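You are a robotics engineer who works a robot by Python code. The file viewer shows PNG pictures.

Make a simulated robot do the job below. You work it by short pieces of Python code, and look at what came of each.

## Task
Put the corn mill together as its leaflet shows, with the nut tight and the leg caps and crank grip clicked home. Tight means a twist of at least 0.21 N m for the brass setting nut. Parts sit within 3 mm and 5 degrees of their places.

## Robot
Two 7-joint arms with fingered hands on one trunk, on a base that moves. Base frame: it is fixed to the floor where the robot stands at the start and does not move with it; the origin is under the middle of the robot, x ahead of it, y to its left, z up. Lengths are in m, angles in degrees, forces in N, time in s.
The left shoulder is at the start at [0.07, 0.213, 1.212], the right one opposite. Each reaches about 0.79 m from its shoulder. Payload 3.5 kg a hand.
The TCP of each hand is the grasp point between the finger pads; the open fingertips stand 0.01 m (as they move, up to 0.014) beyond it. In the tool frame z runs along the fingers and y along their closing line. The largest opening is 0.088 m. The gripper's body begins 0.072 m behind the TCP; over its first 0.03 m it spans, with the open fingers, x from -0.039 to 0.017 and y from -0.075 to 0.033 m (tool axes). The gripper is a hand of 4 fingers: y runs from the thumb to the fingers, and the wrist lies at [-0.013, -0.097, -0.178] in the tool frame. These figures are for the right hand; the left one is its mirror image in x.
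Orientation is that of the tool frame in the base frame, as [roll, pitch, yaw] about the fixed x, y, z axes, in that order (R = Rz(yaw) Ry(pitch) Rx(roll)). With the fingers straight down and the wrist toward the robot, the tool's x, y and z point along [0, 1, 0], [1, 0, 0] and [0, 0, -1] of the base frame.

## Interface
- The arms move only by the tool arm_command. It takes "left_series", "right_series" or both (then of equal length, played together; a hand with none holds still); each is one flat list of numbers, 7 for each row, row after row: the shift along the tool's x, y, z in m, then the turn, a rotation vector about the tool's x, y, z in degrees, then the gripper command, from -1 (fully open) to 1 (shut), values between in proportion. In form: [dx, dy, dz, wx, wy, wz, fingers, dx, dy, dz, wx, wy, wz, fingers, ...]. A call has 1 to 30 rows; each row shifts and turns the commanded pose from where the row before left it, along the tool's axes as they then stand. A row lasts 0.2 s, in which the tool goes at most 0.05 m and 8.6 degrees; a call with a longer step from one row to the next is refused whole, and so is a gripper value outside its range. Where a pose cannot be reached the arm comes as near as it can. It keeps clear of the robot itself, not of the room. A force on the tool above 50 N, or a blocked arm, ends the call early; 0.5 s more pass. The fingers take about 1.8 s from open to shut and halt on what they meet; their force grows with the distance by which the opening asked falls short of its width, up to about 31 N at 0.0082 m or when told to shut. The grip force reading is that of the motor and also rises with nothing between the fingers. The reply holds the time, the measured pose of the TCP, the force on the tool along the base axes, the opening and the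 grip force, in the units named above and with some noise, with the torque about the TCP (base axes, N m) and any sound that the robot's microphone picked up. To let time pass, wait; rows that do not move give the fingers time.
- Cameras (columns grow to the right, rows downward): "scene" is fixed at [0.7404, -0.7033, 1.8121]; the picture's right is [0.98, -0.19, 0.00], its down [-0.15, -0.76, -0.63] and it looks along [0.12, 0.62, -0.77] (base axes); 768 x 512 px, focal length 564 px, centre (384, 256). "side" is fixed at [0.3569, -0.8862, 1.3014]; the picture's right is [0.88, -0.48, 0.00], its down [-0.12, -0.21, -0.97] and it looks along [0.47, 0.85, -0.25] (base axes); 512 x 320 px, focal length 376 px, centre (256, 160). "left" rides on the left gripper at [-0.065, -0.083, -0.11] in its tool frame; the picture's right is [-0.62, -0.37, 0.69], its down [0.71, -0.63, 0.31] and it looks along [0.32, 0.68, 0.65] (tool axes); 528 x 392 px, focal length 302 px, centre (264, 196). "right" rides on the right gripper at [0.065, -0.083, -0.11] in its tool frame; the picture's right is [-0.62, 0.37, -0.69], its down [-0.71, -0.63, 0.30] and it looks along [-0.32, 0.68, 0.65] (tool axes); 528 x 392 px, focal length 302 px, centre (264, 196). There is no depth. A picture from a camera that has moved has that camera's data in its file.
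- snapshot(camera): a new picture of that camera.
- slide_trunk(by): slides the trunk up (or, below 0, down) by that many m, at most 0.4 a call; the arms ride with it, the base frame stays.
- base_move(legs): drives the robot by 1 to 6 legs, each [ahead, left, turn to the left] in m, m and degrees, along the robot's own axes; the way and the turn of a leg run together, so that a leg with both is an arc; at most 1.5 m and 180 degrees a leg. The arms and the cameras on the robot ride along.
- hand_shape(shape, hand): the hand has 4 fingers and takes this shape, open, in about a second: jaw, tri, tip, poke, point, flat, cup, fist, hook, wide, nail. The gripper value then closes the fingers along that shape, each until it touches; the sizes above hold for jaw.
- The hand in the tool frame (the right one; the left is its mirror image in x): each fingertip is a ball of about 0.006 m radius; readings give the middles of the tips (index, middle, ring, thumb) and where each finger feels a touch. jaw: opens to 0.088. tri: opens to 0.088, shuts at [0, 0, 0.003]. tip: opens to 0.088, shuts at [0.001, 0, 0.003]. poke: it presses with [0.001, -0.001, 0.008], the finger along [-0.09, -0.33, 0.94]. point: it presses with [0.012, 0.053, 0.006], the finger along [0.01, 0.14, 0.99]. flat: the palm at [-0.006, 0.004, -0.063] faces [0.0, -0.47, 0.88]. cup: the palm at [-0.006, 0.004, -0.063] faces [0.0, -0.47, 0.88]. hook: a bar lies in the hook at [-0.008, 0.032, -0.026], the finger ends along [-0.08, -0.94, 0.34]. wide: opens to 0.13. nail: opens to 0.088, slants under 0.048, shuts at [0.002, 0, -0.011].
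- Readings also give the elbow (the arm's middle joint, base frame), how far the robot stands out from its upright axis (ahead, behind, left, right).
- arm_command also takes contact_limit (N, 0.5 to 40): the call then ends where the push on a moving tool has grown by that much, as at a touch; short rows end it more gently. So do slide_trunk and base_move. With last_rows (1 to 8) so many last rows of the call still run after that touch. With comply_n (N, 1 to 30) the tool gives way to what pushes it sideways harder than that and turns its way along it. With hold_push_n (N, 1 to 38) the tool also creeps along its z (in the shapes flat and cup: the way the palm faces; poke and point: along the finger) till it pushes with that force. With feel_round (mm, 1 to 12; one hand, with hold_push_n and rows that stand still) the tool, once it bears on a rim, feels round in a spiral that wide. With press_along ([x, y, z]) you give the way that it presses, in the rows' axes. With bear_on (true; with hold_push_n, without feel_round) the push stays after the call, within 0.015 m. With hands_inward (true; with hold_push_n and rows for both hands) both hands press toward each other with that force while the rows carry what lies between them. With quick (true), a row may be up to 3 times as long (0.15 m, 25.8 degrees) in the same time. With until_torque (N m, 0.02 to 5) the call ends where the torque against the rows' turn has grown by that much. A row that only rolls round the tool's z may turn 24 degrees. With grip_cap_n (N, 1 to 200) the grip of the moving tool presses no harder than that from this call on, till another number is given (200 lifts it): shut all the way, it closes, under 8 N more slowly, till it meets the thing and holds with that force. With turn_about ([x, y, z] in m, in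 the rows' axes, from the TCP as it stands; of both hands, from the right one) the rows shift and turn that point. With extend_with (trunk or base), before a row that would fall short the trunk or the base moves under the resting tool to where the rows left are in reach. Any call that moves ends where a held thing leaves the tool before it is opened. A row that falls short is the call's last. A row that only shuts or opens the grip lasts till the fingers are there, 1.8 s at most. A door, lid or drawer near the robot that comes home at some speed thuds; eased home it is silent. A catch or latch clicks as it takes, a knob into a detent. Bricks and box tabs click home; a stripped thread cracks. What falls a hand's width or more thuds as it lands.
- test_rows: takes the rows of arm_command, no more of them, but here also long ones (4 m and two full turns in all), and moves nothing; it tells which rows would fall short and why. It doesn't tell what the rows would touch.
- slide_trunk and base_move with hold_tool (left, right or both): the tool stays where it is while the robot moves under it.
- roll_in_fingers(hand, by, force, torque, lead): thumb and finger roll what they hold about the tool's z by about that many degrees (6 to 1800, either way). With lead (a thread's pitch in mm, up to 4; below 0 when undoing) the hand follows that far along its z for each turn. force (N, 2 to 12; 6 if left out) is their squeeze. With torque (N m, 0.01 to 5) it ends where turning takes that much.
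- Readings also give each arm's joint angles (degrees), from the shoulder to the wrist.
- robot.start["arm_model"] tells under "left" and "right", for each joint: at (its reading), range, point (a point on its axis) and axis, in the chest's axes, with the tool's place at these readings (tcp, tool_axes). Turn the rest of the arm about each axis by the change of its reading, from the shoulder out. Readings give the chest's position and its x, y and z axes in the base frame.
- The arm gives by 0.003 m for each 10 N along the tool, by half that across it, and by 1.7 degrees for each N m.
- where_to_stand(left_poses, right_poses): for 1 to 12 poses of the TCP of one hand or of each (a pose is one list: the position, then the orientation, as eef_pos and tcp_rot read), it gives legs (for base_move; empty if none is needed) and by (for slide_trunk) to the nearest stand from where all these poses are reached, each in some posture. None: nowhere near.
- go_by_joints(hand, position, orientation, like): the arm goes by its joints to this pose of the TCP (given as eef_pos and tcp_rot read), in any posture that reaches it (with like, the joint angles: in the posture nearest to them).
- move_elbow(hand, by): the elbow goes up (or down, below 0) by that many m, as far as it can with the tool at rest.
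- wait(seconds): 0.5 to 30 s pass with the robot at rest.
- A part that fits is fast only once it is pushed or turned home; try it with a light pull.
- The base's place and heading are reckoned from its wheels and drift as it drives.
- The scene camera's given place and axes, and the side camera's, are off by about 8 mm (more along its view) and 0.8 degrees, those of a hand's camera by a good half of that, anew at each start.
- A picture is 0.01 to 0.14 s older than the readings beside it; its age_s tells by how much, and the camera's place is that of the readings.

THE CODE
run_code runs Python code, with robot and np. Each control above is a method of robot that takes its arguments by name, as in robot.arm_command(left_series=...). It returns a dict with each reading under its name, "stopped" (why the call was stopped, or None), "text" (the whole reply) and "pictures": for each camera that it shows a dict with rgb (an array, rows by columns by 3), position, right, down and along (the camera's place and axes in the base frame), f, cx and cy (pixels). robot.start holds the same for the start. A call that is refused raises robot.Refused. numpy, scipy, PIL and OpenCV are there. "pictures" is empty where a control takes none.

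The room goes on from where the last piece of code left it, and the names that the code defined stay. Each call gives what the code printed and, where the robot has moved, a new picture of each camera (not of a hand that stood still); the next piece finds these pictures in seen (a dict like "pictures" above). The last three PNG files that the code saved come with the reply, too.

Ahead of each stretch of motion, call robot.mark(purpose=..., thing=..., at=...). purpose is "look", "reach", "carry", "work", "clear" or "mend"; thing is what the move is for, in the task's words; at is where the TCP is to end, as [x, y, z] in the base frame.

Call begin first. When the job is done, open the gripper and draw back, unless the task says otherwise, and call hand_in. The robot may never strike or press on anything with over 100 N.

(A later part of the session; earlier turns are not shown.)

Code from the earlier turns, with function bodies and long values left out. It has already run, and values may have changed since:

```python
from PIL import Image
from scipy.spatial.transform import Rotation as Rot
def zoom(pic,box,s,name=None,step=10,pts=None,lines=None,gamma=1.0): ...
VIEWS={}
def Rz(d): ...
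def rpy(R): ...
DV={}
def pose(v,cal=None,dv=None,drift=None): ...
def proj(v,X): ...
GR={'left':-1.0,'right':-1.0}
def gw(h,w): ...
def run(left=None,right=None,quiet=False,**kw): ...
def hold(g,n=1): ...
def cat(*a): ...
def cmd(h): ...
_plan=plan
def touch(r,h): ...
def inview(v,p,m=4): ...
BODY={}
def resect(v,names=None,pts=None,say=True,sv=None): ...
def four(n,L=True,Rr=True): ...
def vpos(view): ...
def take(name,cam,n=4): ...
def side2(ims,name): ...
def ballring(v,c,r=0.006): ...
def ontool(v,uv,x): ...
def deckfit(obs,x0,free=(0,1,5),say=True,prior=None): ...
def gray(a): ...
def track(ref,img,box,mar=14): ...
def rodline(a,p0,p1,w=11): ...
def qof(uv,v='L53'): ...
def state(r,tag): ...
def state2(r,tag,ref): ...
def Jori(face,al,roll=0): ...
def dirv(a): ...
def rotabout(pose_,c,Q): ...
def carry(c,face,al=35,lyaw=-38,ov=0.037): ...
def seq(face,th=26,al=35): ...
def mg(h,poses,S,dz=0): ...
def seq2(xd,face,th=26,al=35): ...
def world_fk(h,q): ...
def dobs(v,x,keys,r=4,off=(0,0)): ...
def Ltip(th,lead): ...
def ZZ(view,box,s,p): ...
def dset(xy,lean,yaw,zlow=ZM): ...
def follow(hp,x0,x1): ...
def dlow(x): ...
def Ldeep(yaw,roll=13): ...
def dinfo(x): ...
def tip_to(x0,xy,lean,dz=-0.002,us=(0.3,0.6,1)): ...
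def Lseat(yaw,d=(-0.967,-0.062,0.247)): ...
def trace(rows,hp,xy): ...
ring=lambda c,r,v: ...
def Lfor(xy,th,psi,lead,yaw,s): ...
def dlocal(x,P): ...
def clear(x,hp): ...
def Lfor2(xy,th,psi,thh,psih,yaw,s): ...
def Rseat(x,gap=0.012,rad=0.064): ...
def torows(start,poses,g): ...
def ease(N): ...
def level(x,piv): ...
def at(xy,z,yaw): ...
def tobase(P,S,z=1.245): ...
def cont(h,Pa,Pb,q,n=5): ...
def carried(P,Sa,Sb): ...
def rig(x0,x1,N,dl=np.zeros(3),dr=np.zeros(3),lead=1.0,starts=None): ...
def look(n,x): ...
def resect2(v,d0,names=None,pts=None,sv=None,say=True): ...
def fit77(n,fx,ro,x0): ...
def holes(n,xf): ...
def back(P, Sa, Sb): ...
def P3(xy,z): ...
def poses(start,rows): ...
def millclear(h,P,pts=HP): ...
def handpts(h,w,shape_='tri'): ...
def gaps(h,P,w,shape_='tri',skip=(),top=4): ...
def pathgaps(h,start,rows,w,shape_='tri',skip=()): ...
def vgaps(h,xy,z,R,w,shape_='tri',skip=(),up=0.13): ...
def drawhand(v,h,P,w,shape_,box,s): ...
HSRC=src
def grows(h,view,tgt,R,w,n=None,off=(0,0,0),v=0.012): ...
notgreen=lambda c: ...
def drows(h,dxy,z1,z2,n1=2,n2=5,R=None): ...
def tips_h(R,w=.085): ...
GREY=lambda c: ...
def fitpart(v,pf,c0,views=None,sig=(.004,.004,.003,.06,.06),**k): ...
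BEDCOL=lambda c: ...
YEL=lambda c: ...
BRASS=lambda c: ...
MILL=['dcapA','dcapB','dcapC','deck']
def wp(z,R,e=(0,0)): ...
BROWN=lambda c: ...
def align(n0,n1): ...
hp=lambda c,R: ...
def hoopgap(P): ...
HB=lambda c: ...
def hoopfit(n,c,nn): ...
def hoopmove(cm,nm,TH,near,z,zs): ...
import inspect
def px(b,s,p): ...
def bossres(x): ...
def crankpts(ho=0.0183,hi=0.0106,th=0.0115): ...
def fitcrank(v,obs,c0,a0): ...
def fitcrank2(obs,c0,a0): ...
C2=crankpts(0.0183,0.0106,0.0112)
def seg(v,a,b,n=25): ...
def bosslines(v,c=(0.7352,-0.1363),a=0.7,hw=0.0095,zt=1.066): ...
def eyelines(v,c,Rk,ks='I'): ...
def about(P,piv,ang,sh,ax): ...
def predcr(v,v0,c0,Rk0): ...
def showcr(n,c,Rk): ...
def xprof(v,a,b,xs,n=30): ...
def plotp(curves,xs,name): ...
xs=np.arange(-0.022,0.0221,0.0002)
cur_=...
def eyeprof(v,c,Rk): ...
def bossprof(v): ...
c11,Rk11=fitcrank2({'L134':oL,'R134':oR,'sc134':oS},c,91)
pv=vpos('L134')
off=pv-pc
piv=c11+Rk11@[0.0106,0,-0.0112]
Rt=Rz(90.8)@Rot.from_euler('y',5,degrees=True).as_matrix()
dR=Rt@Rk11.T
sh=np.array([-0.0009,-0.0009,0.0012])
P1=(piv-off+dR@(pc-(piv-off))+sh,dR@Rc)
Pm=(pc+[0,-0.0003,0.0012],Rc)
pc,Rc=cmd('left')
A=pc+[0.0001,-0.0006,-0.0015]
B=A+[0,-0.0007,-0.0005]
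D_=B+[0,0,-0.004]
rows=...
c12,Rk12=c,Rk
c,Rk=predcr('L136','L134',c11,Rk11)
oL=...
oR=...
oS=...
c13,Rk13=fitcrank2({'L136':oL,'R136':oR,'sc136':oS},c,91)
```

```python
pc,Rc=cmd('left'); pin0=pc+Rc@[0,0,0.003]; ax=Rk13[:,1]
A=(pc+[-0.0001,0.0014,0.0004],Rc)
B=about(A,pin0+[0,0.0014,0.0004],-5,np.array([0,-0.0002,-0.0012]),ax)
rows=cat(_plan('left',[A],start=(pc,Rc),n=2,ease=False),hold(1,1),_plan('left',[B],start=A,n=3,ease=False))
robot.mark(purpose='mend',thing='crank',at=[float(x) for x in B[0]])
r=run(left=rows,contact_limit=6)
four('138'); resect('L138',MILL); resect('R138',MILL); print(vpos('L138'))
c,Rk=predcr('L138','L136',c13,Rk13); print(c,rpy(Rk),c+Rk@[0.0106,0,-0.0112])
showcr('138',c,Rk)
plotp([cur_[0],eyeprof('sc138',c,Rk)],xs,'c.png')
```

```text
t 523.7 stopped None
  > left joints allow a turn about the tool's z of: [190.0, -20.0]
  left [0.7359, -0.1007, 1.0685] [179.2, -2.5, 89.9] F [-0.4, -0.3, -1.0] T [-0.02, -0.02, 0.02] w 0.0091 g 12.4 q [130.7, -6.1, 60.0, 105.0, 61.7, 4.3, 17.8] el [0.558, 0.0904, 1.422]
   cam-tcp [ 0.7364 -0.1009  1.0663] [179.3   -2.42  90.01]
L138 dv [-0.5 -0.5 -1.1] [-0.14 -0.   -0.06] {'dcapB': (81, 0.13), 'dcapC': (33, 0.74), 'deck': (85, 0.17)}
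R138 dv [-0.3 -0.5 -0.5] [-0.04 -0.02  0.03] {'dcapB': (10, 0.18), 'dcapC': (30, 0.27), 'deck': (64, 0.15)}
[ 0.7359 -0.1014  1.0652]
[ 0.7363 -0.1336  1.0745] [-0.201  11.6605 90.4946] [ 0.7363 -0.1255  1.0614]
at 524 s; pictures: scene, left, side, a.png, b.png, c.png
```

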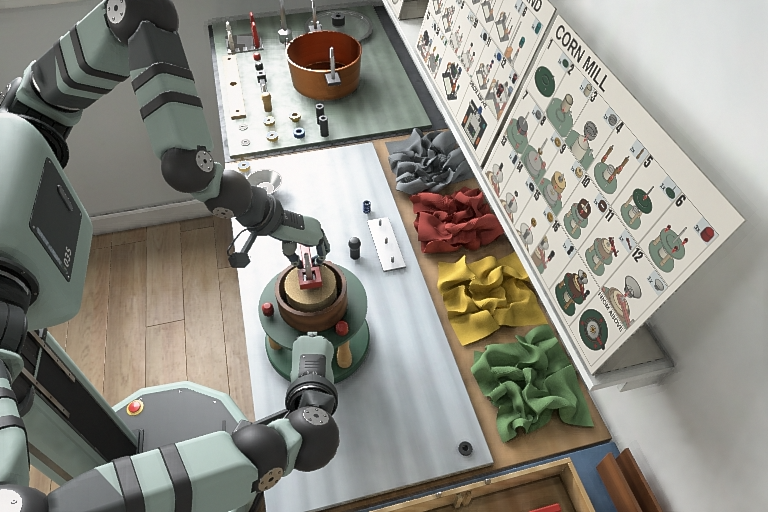

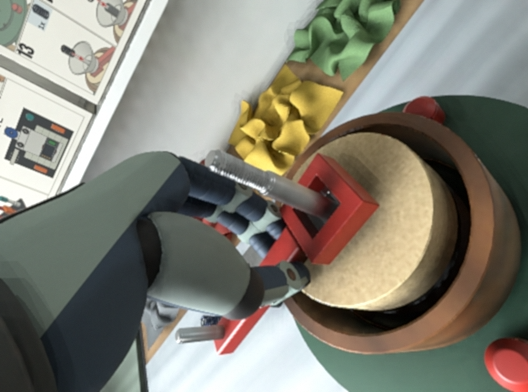

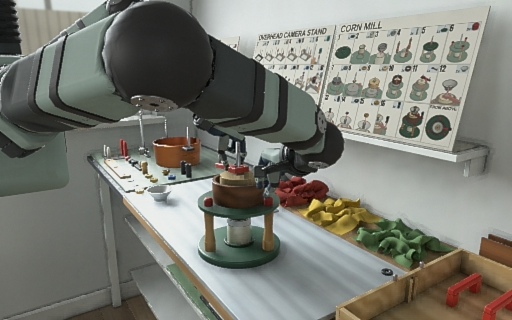

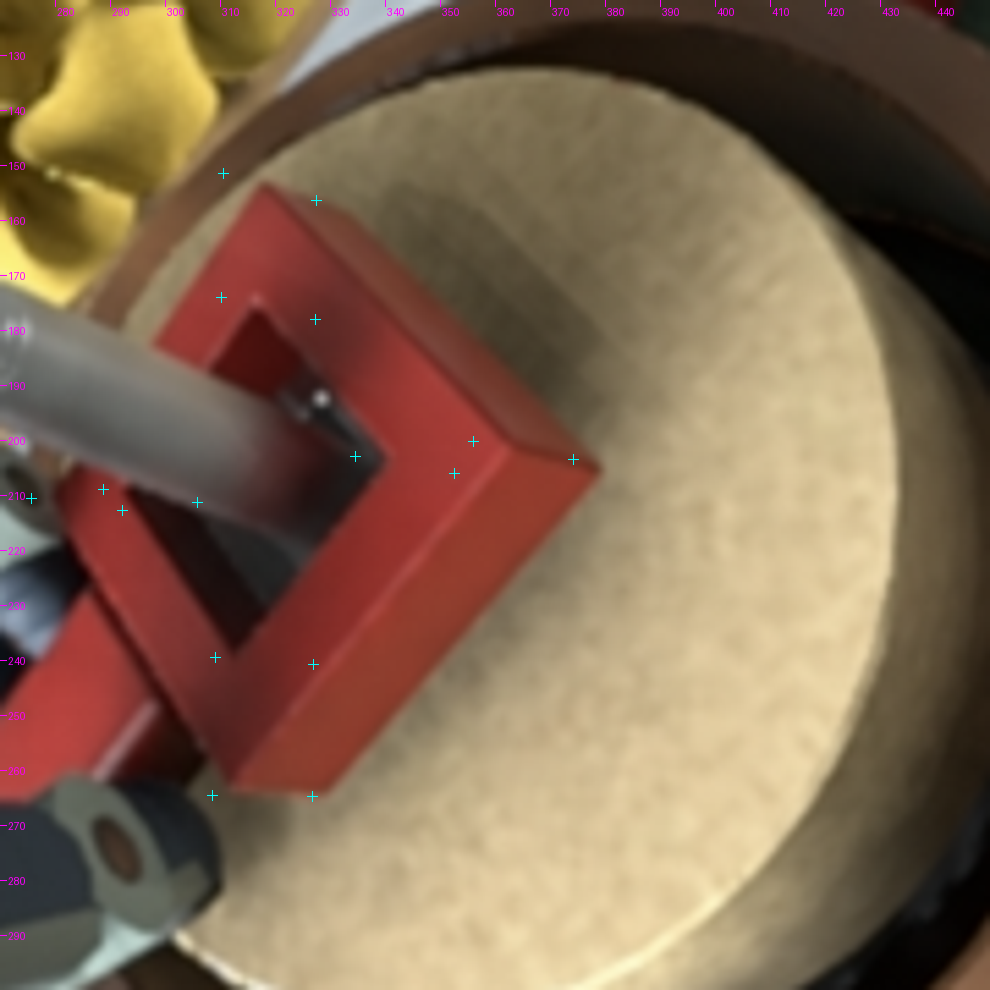

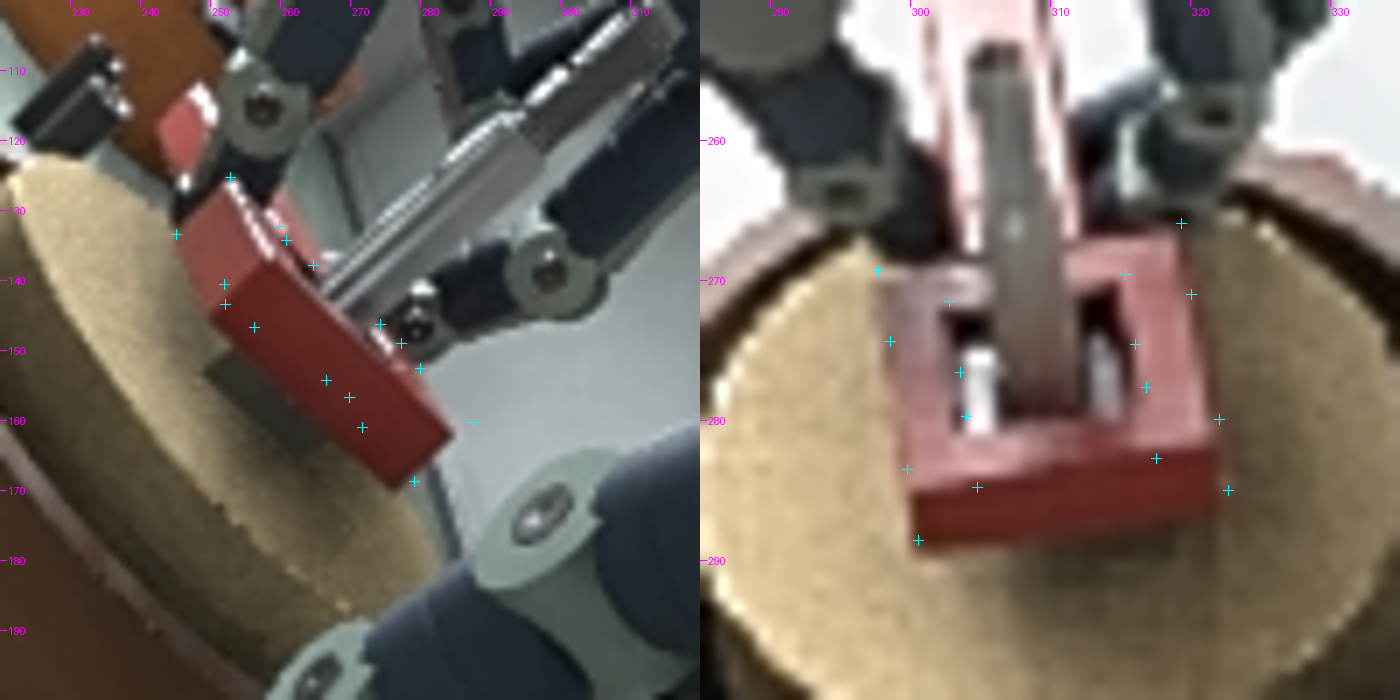

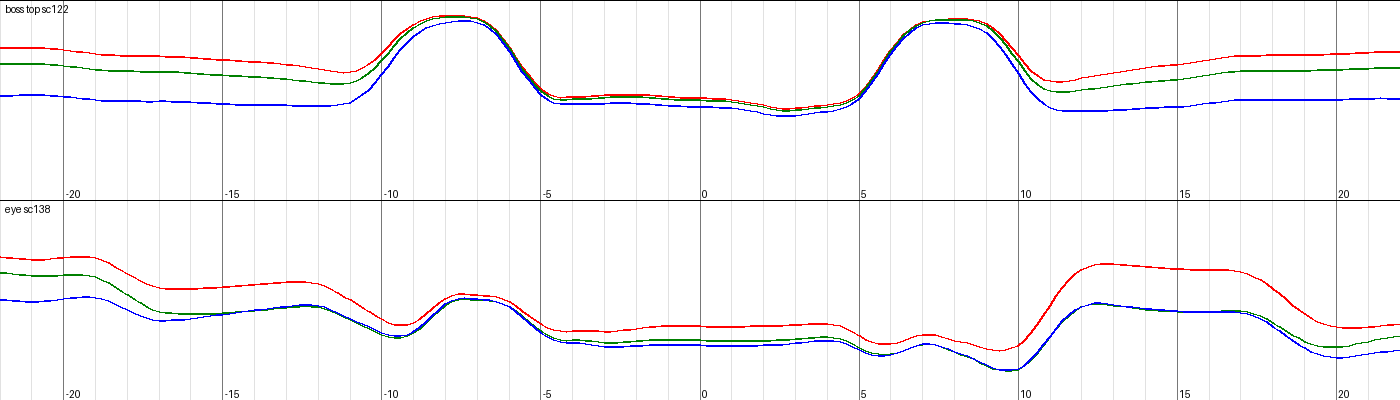

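```python
pc,Rc=cmd('left'); pin0=pc+Rc@[0,0,0.003]
B=about((pc,Rc),pin0,-4,np.array([0,-0.0002,-0.003]),ax); print(gaps('left',(B[0]+vpos('L138')-pc,B[1]),0.012))
rows=_plan('left',[B],start=(pc,Rc),n=4,ease=False)
robot.mark(purpose='work',thing='crank',at=[float(x) for x in B[0]])
r=run(left=rows,contact_limit=6)
four('139'); resect('L139',MILL); resect('R139',MILL); print(vpos('L139'))
c=P3([0.736,-0.1362],1.0565+0.0112); Rk=Rz(91)
showcr('139',c,Rk)
```

```text
[(-4, 'run'), (4, 'spindle'), (8, 'hoop'), (13, 'runboss')]
t 525.0 stopped None
  > left joints allow a turn about the tool's z of: [180.0, -10.0]
  left [0.736, -0.0995, 1.0678] [179.1, -6.6, 90.1] F [0.4, -0.4, 1.0] T [-0.06, -0.06, 0.01] w 0.0091 g 13.1 q [131.1, -9.7, 59.5, 102.2, 63.9, 1.5, 16.4] el [0.5566, 0.0709, 1.4212]
   cam-tcp [ 0.7363 -0.1002  1.0667] [179.32  -6.65  90.08]
L139 dv [-0.4 -1.2 -1.2] [-0.06  0.05  0.  ] {'dcapB': (40, 0.27), 'dcapC': (43, 0.64), 'deck': (59, 0.05)}
R139 dv [-0.4 -0.5 -0.5] [-0.04 -0.02  0.03] {'dcapC': (30, 0.31), 'deck': (62, 0.16)}
[ 0.7359 -0.1014  1.0655]
at 525 s; pictures: scene, left, side, a.png, b.png
```

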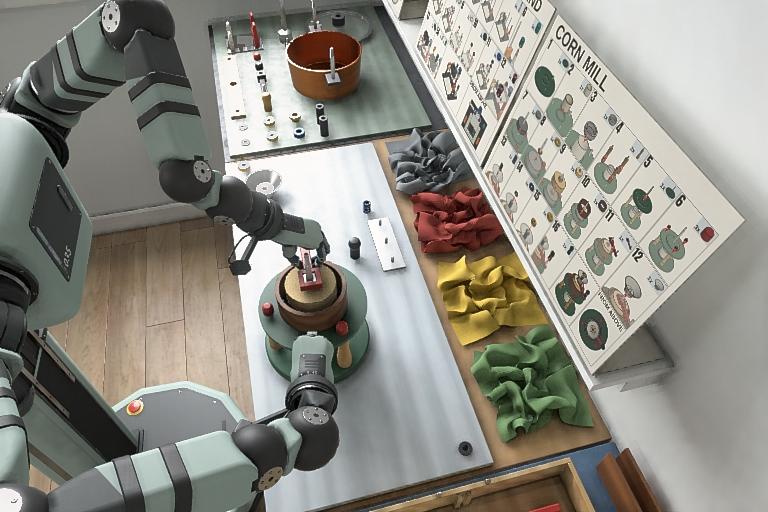

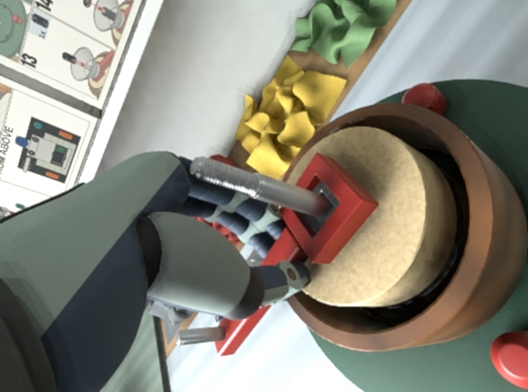

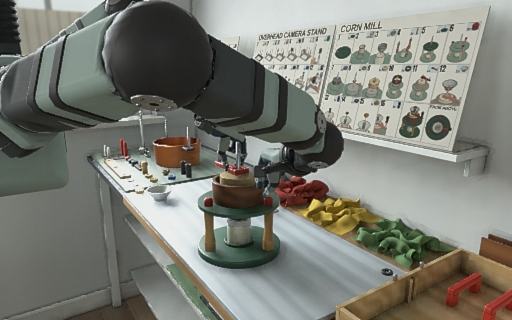

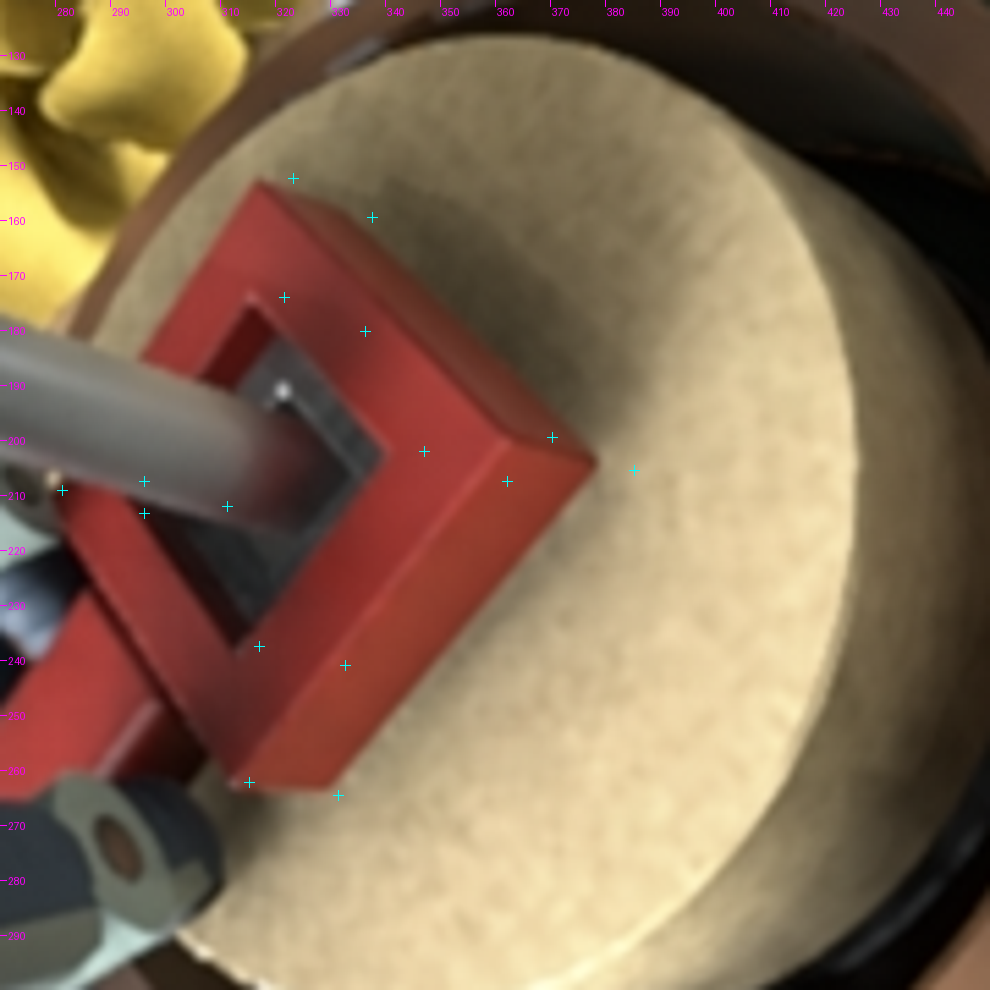

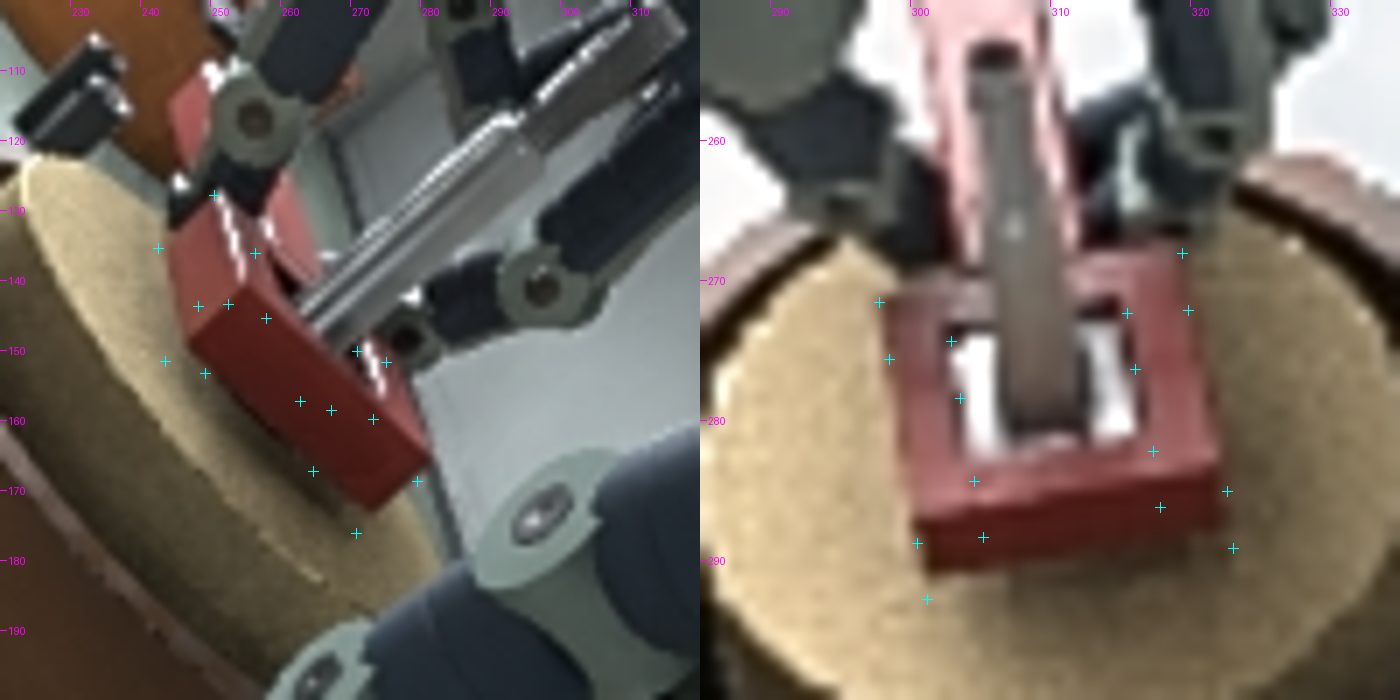

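```python
pc,Rc=cmd('left'); g=gw('left',0.024); GR['left']=g
Rn=Rz(90)@Rot.from_euler('y',0,degrees=True).as_matrix()@np.diag([1,-1,-1.])
rows=cat(_plan('left',[(pc+[0,0,0.0012],Rc)],start=(pc,Rc),n=2,ease=False),_plan('left',[(pc+[0,0.002,0.022],Rn)],start=(pc+[0,0,0.0012],Rc),n=4))
robot.mark(purpose='clear',thing='crank',at=[float(x) for x in pc+[0,0.002,0.022]])
r=run(left=rows)
four('140'); resect('L140',MILL); resect('R140',MILL); print(vpos('L140'))
c=P3([0.736,-0.1362],1.0565+0.0112); Rk=Rz(91)
showcr('140',c,Rk)
```

```text
t 527.5 stopped None
  > left joints allow a turn about the tool's z of: [200.0, -30.0]
  left [0.7349, -0.098, 1.0882] [-179.9, -0.2, 90.0] F [-0.3, -0.1, 0.0] T [-0.02, 0.05, -0.02] w 0.0266 g 0.1 q [131.7, -2.2, 62.3, 105.9, 62.0, 2.8, 16.2] el [0.5555, 0.1088, 1.4322]
   cam-tcp [ 0.7348 -0.0972  1.0866] [-179.76   -0.16   90.  ]
L140 dv [ 0.6 -0.9 -1. ] [-0.06 -0.    0.05] {'dcapB': (51, 0.26), 'dcapC': (43, 0.53), 'deck': (56, 0.07)}
R140 dv [-0.3 -0.5 -0.5] [-0.04 -0.02  0.03] {'dcapC': (30, 0.32), 'deck': (63, 0.14)}
[ 0.7355 -0.098   1.0856]
at 527 s; pictures: scene, left, side, a.png, b.png
```

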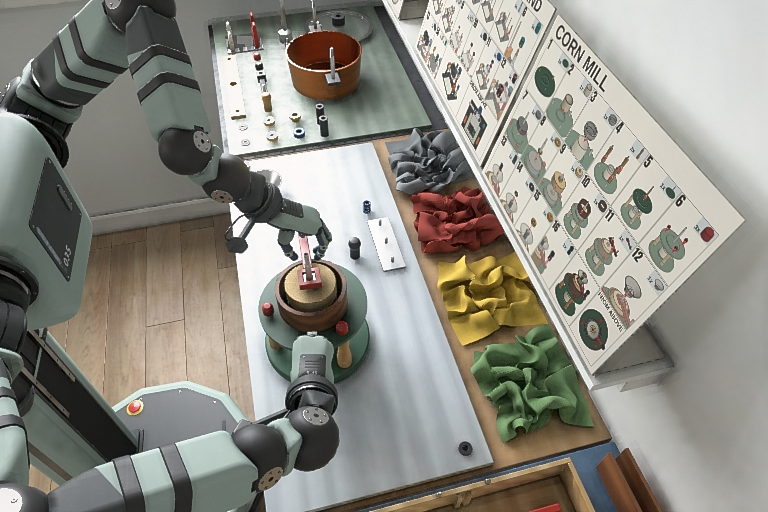

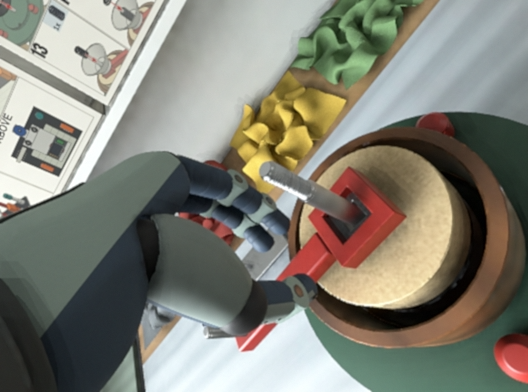

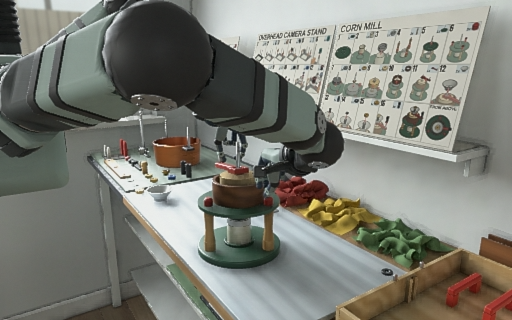

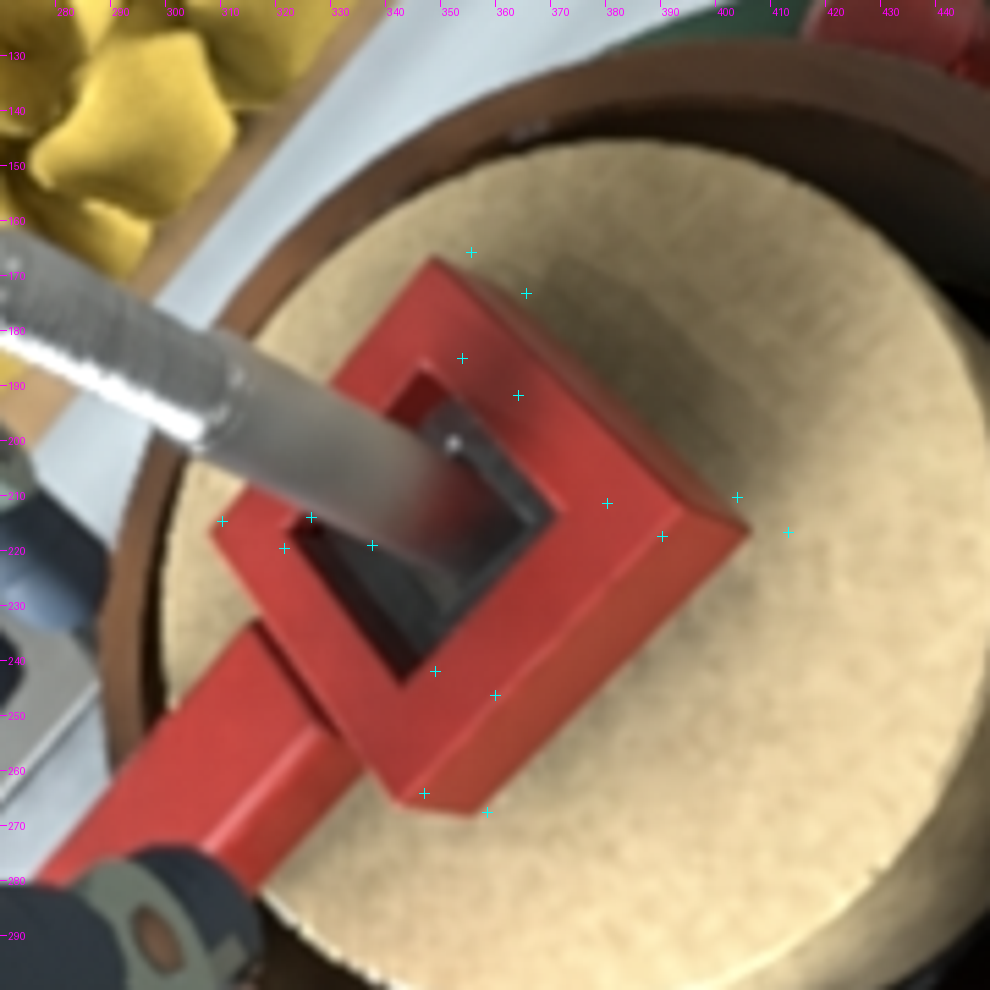

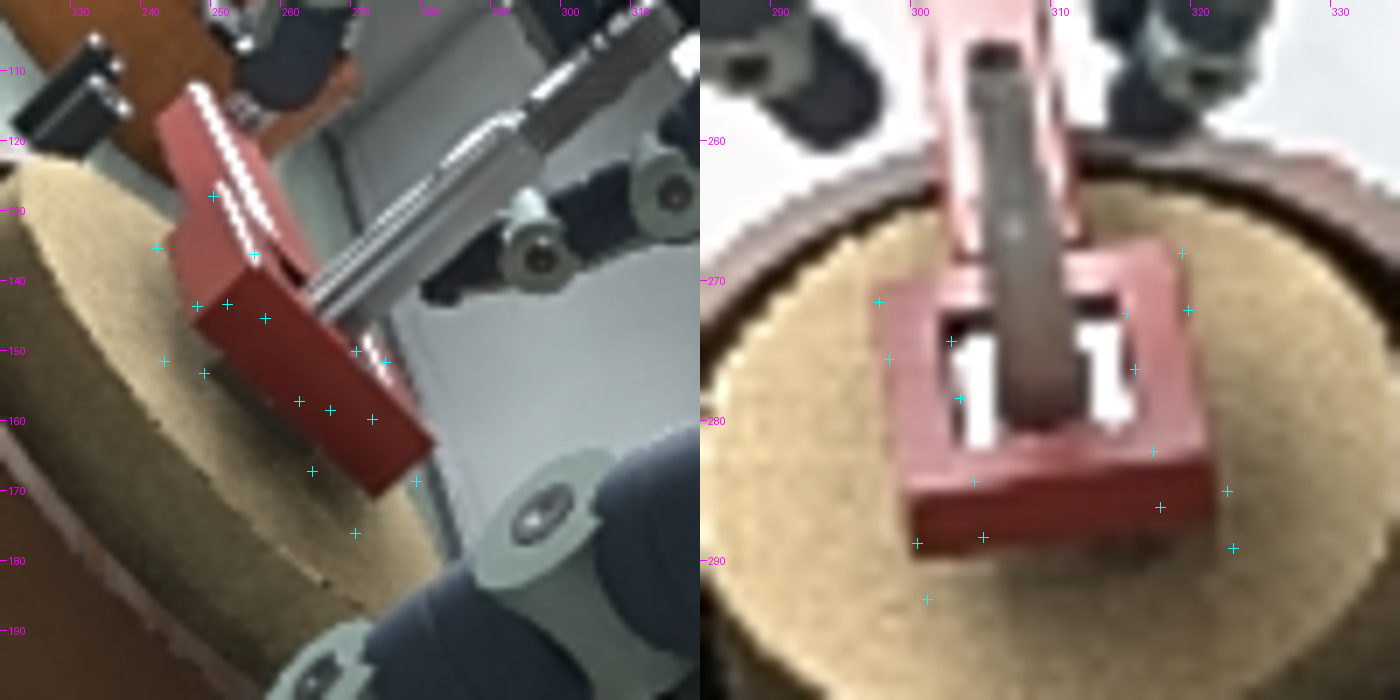

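```python
oL={k:px((270,120),5.5,p) for k,p in dict(o0=(432,254),o1=(686,508),o2=(397,803),o3=(207,531),O1=(753,531),O2=(474,820),i0=(423,369),i1=(559,514),i2=(402,688),i3=(290,531)).items()}
oR={k:px((220,100),7,p) for k,p in dict(o1=(256,262),O1=(193,320),o0=(438,441),O0=(378,500),o2=(219,182),O2=(164,235)).items()}
oS={k:px((285,250),14,(p[0]-700,p[1])) for k,p in dict(o2=(870,282),o3=(1172,236),o1=(903,497),o0=(1213,456),O1=(915,564),O0=(1218,522)).items()}
c14,Rk14=fitcrank2({'L140':oL,'R140':oR,'sc140':oS},c,91); print(c14+Rk14@[0.0426,0,-0.0112])
pc,Rc=cmd('left'); off=vpos('L140')-pc
Rn=Rz(90)@Rot.from_euler('y',6,degrees=True).as_matrix()@np.diag([1,-1,-1.])
A=np.array([0.7362,-0.1362+0.028,1.0835])-off; B=A+[0,0,-0.011]
print(A,gaps('left',(B+off,Rn),0.002))
g=gw('left',0.002)
r1=_plan('left',[(A,Rn)],start=(pc,Rc),n=4,g=g); GR['left']=g
r2=_plan('left',[(B,Rn)],start=(A,Rn),n=4,ease=False)
robot.mark(purpose='work',thing='crank',at=[float(x) for x in B])
r=run(left=cat(r1,r2),contact_limit=4); touch(r,'left')
four('141'); resect('L141',MILL); resect('R141',MILL); print(vpos('L141'))
showcr('141',c,Rk)
```

```text
crank [ 0.7356 -0.1338  1.0711 90.0884  1.3209  7.3937] [-0.4  0.1 -0.3 -0.3 -0.1  2.4  0.1  1.3  1.   1.  -0.7  0.7  0.6 -1.6  1.2  0.2  1.  -0.4 -0.7 -0.6  0.4 -0.6  0.3  0.2  0.8  1.5  0.4  0.5  0.2 -0.1 -0.3
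  0.5  0.8 -0.6  1.   0.4  0.2 -0.6  0.5 -0.9 -0.4 -0.7  0.7 -0.9]
[ 0.7352 -0.093   1.0545]
[ 0.7365 -0.1083  1.0857] [(5, 'runboss'), (6, 'run'), (14, 'spindle'), (18, 'hoop')]
t 530.0 stopped stopped in row 8 (left hand): the force on the tool changed by as much as was asked; the commanded pose now lies on the row's line, as far along as the tool got
  > left joints allow a turn about the tool's z of: [210.0, -40.0]
  > stopped in row 8 (left hand): the force on the tool changed by as much as was asked; the commanded pose now lies on the row's line, as far along as the tool got
  left [0.7372, -0.11, 1.0786] [-180.0, 5.7, 90.0] F [0.5, 0.5, 1.6] T [-0.01, -0.03, -0.03] w 0.0006 g 8.4 q [129.2, 0.0, 62.1, 107.2, 58.2, 7.2, 18.3] el [0.5665, 0.1202, 1.4224]
   cam-tcp [ 0.7372 -0.1093  1.0758] [-179.73    5.69   90.05]
[[-0.0071, 0.0039, 0.0029], [0.0076, 0.0029, 0.0017], [0.0218, -0.006, -0.0483], [-0.0005, -0.0022, 0.0007]] []
L141 dv [ 0.2 -0.3 -1.7] [-0.14 -0.04 -0.05] {'dcapB': (68, 0.33), 'dcapC': (30, 0.78), 'deck': (106, 0.23)}
R141 dv [-0.3 -0.5 -0.5] [-0.04 -0.01  0.02] {'dcapC': (30, 0.22), 'deck': (63, 0.15)}
[ 0.7375 -0.1096  1.0742]
at 530 s; pictures: scene, left, side, a.png, b.png
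```

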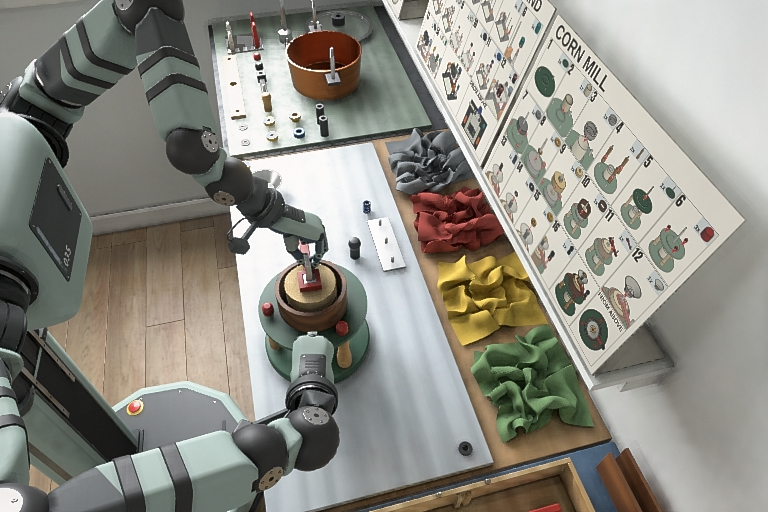

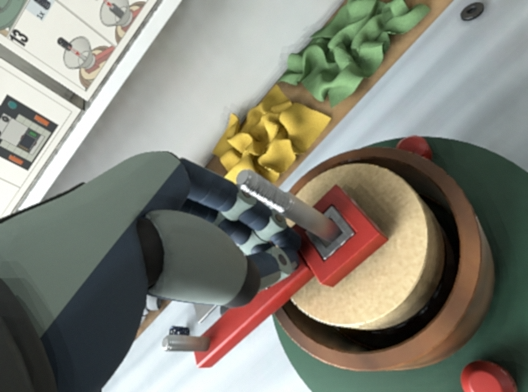

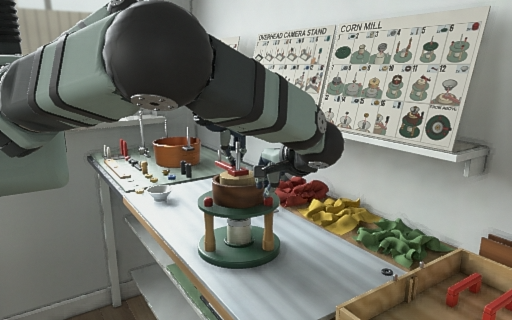

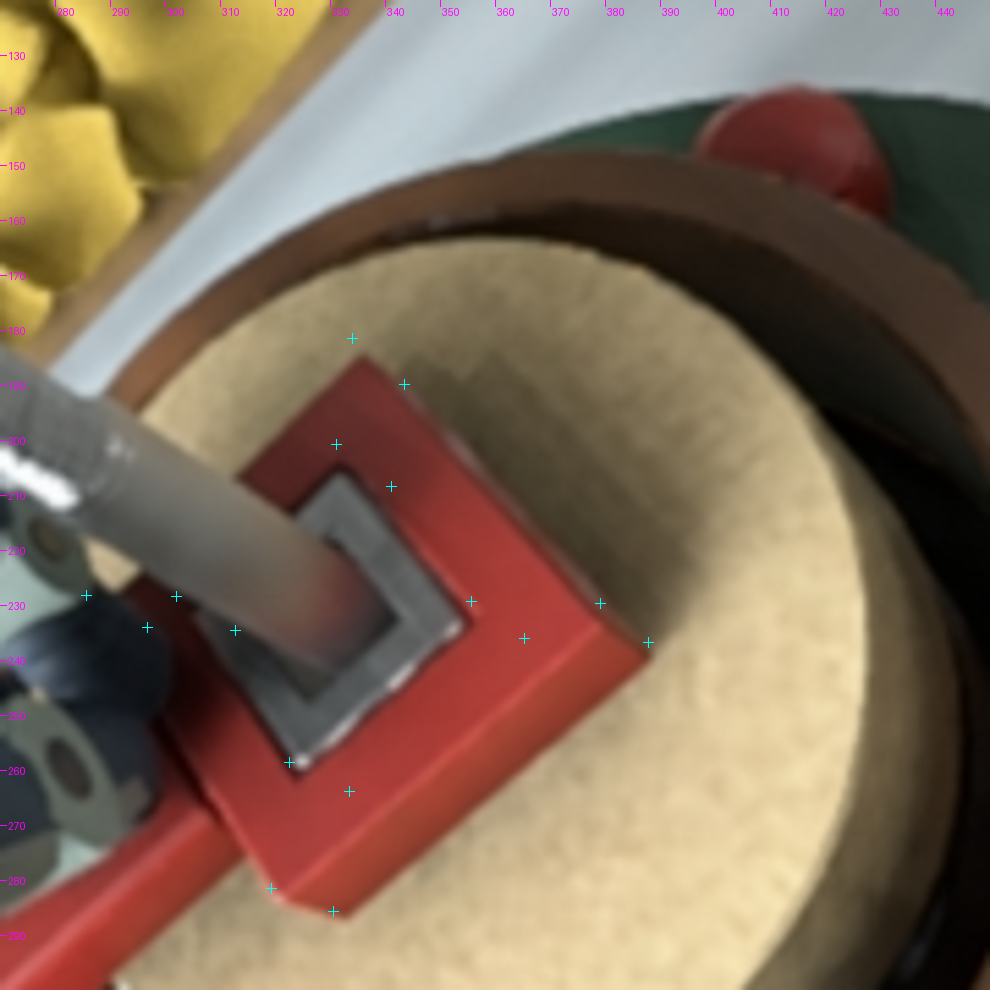

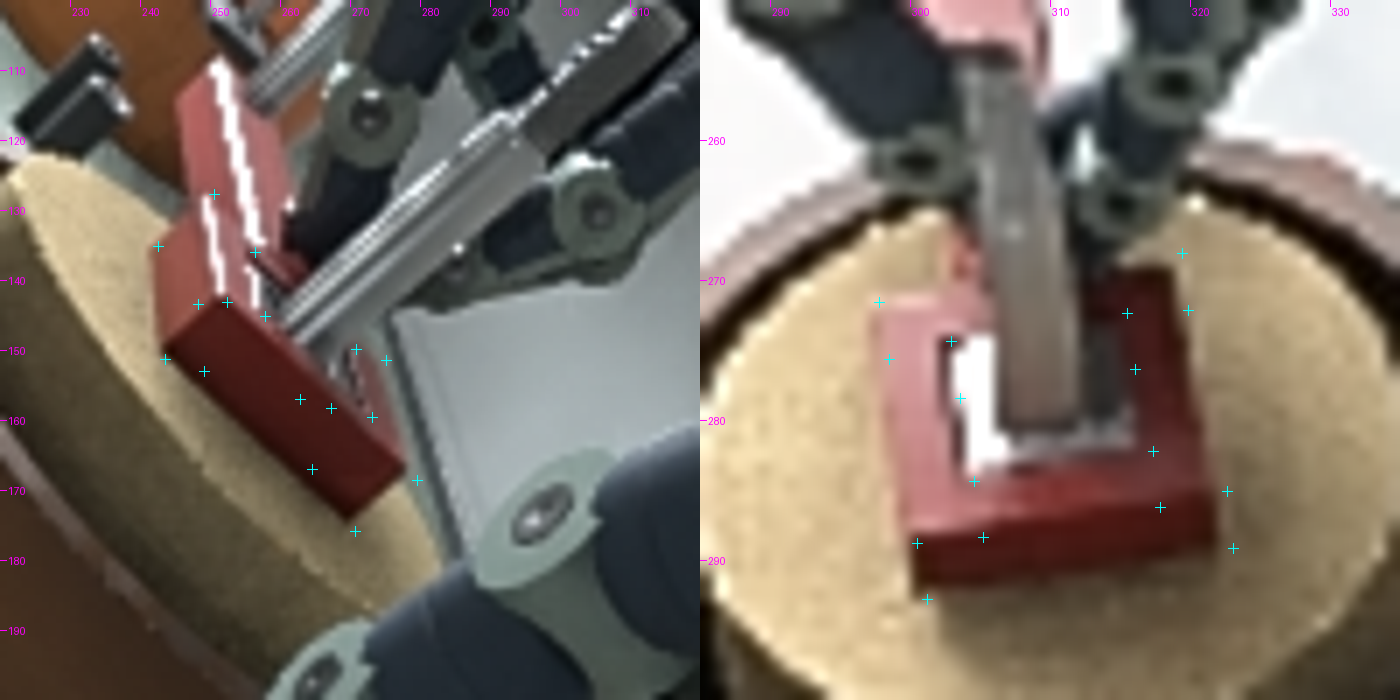

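```python
take('sc142','scene',10); take('sd142','side',10)
hp=np.array([0.6625,0.2912,0.89])
cands=[]
for k,vv in VIEWS.items():
    try:
        Rv,tv=pose(k); Y=(hp-tv)@Rv
        if Y[2]>0.05 and inview(k,proj(k,hp[None]))[0]: cands.append((round(vv['f']/Y[2]),k,np.round(tv,2)))
    except Exception as e: pass
print(sorted(cands,key=lambda x:-x[0])[:12])
side2([ZZ('sc142',(228,150,298,210),10,hp),ZZ('sd142',(130,175,185,215),13,hp)],'a.png') if 0 else side2([zoom(VIEWS['sc142'],(228,150,298,210),10),zoom(VIEWS['sd142'],(130,175,185,215),13)],'a.png')
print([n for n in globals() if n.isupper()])
print(BODY.keys())
```

```text
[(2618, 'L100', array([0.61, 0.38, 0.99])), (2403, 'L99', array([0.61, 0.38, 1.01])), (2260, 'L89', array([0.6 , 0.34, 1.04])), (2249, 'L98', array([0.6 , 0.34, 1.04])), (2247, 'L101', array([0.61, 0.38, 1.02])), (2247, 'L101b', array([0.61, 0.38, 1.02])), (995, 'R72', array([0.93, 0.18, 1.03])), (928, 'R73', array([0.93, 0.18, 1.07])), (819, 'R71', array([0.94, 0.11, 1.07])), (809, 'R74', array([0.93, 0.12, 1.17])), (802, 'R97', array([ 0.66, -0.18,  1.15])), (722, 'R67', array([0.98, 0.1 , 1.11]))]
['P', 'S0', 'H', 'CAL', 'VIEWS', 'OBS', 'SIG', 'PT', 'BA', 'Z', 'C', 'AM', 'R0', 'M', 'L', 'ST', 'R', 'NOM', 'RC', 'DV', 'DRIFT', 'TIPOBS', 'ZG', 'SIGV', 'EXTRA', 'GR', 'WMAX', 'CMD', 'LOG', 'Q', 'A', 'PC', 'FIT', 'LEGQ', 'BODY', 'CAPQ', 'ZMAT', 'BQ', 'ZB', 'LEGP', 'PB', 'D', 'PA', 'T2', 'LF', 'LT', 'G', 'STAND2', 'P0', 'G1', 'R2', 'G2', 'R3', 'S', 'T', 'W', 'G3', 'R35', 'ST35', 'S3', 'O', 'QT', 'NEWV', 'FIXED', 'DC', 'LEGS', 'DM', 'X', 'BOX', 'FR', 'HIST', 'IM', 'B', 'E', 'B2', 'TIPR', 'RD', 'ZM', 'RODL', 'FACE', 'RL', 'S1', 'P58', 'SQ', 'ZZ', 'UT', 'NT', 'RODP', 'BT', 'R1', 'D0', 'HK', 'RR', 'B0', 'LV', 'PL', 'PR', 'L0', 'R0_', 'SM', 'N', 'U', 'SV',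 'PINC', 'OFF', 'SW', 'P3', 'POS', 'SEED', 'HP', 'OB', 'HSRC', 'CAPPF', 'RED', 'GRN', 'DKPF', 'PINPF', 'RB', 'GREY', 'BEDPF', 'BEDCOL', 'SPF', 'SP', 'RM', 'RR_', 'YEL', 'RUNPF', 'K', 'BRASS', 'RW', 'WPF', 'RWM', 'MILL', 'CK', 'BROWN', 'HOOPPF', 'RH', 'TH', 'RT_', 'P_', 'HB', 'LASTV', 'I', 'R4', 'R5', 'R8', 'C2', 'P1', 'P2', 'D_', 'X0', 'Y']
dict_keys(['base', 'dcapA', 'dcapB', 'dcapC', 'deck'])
at 530 s; pictures: a.png
```

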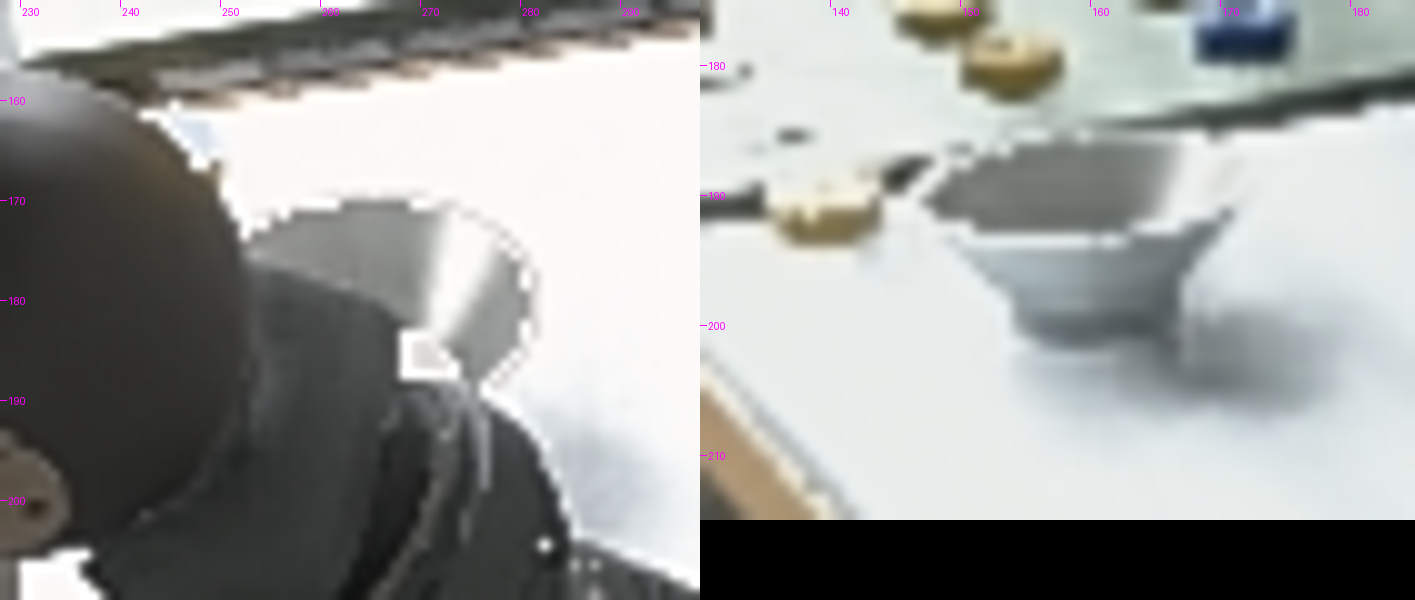

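```python
def big(v,s=2): return Image.fromarray(VIEWS[v]['rgb'].astype(np.uint8)).resize((int(VIEWS[v]['rgb'].shape[1]*s),int(VIEWS[v]['rgb'].shape[0]*s)),Image.LANCZOS)
side2([big('L100',1.5),big('L98',1.5)],'a.png')
def around(v,X,hw,s):
    p=proj(v,X); return zoom(VIEWS[v],(int(p[0]-hw),int(p[1]-hw),int(p[0]+hw),int(p[1]+hw)),s)
side2([around('R72',hp,60,4),around('R97',hp,48,5),around('R122',hp,40,6)],'b.png')
zoom(VIEWS['sc122'],(228,150,298,210),14,'c.png')
print(HSRC.keys() if hasattr(HSRC,'keys') else type(HSRC)); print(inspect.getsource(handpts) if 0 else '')
```

```text
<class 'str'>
at 530 s; pictures: a.png, b.png, c.png
```

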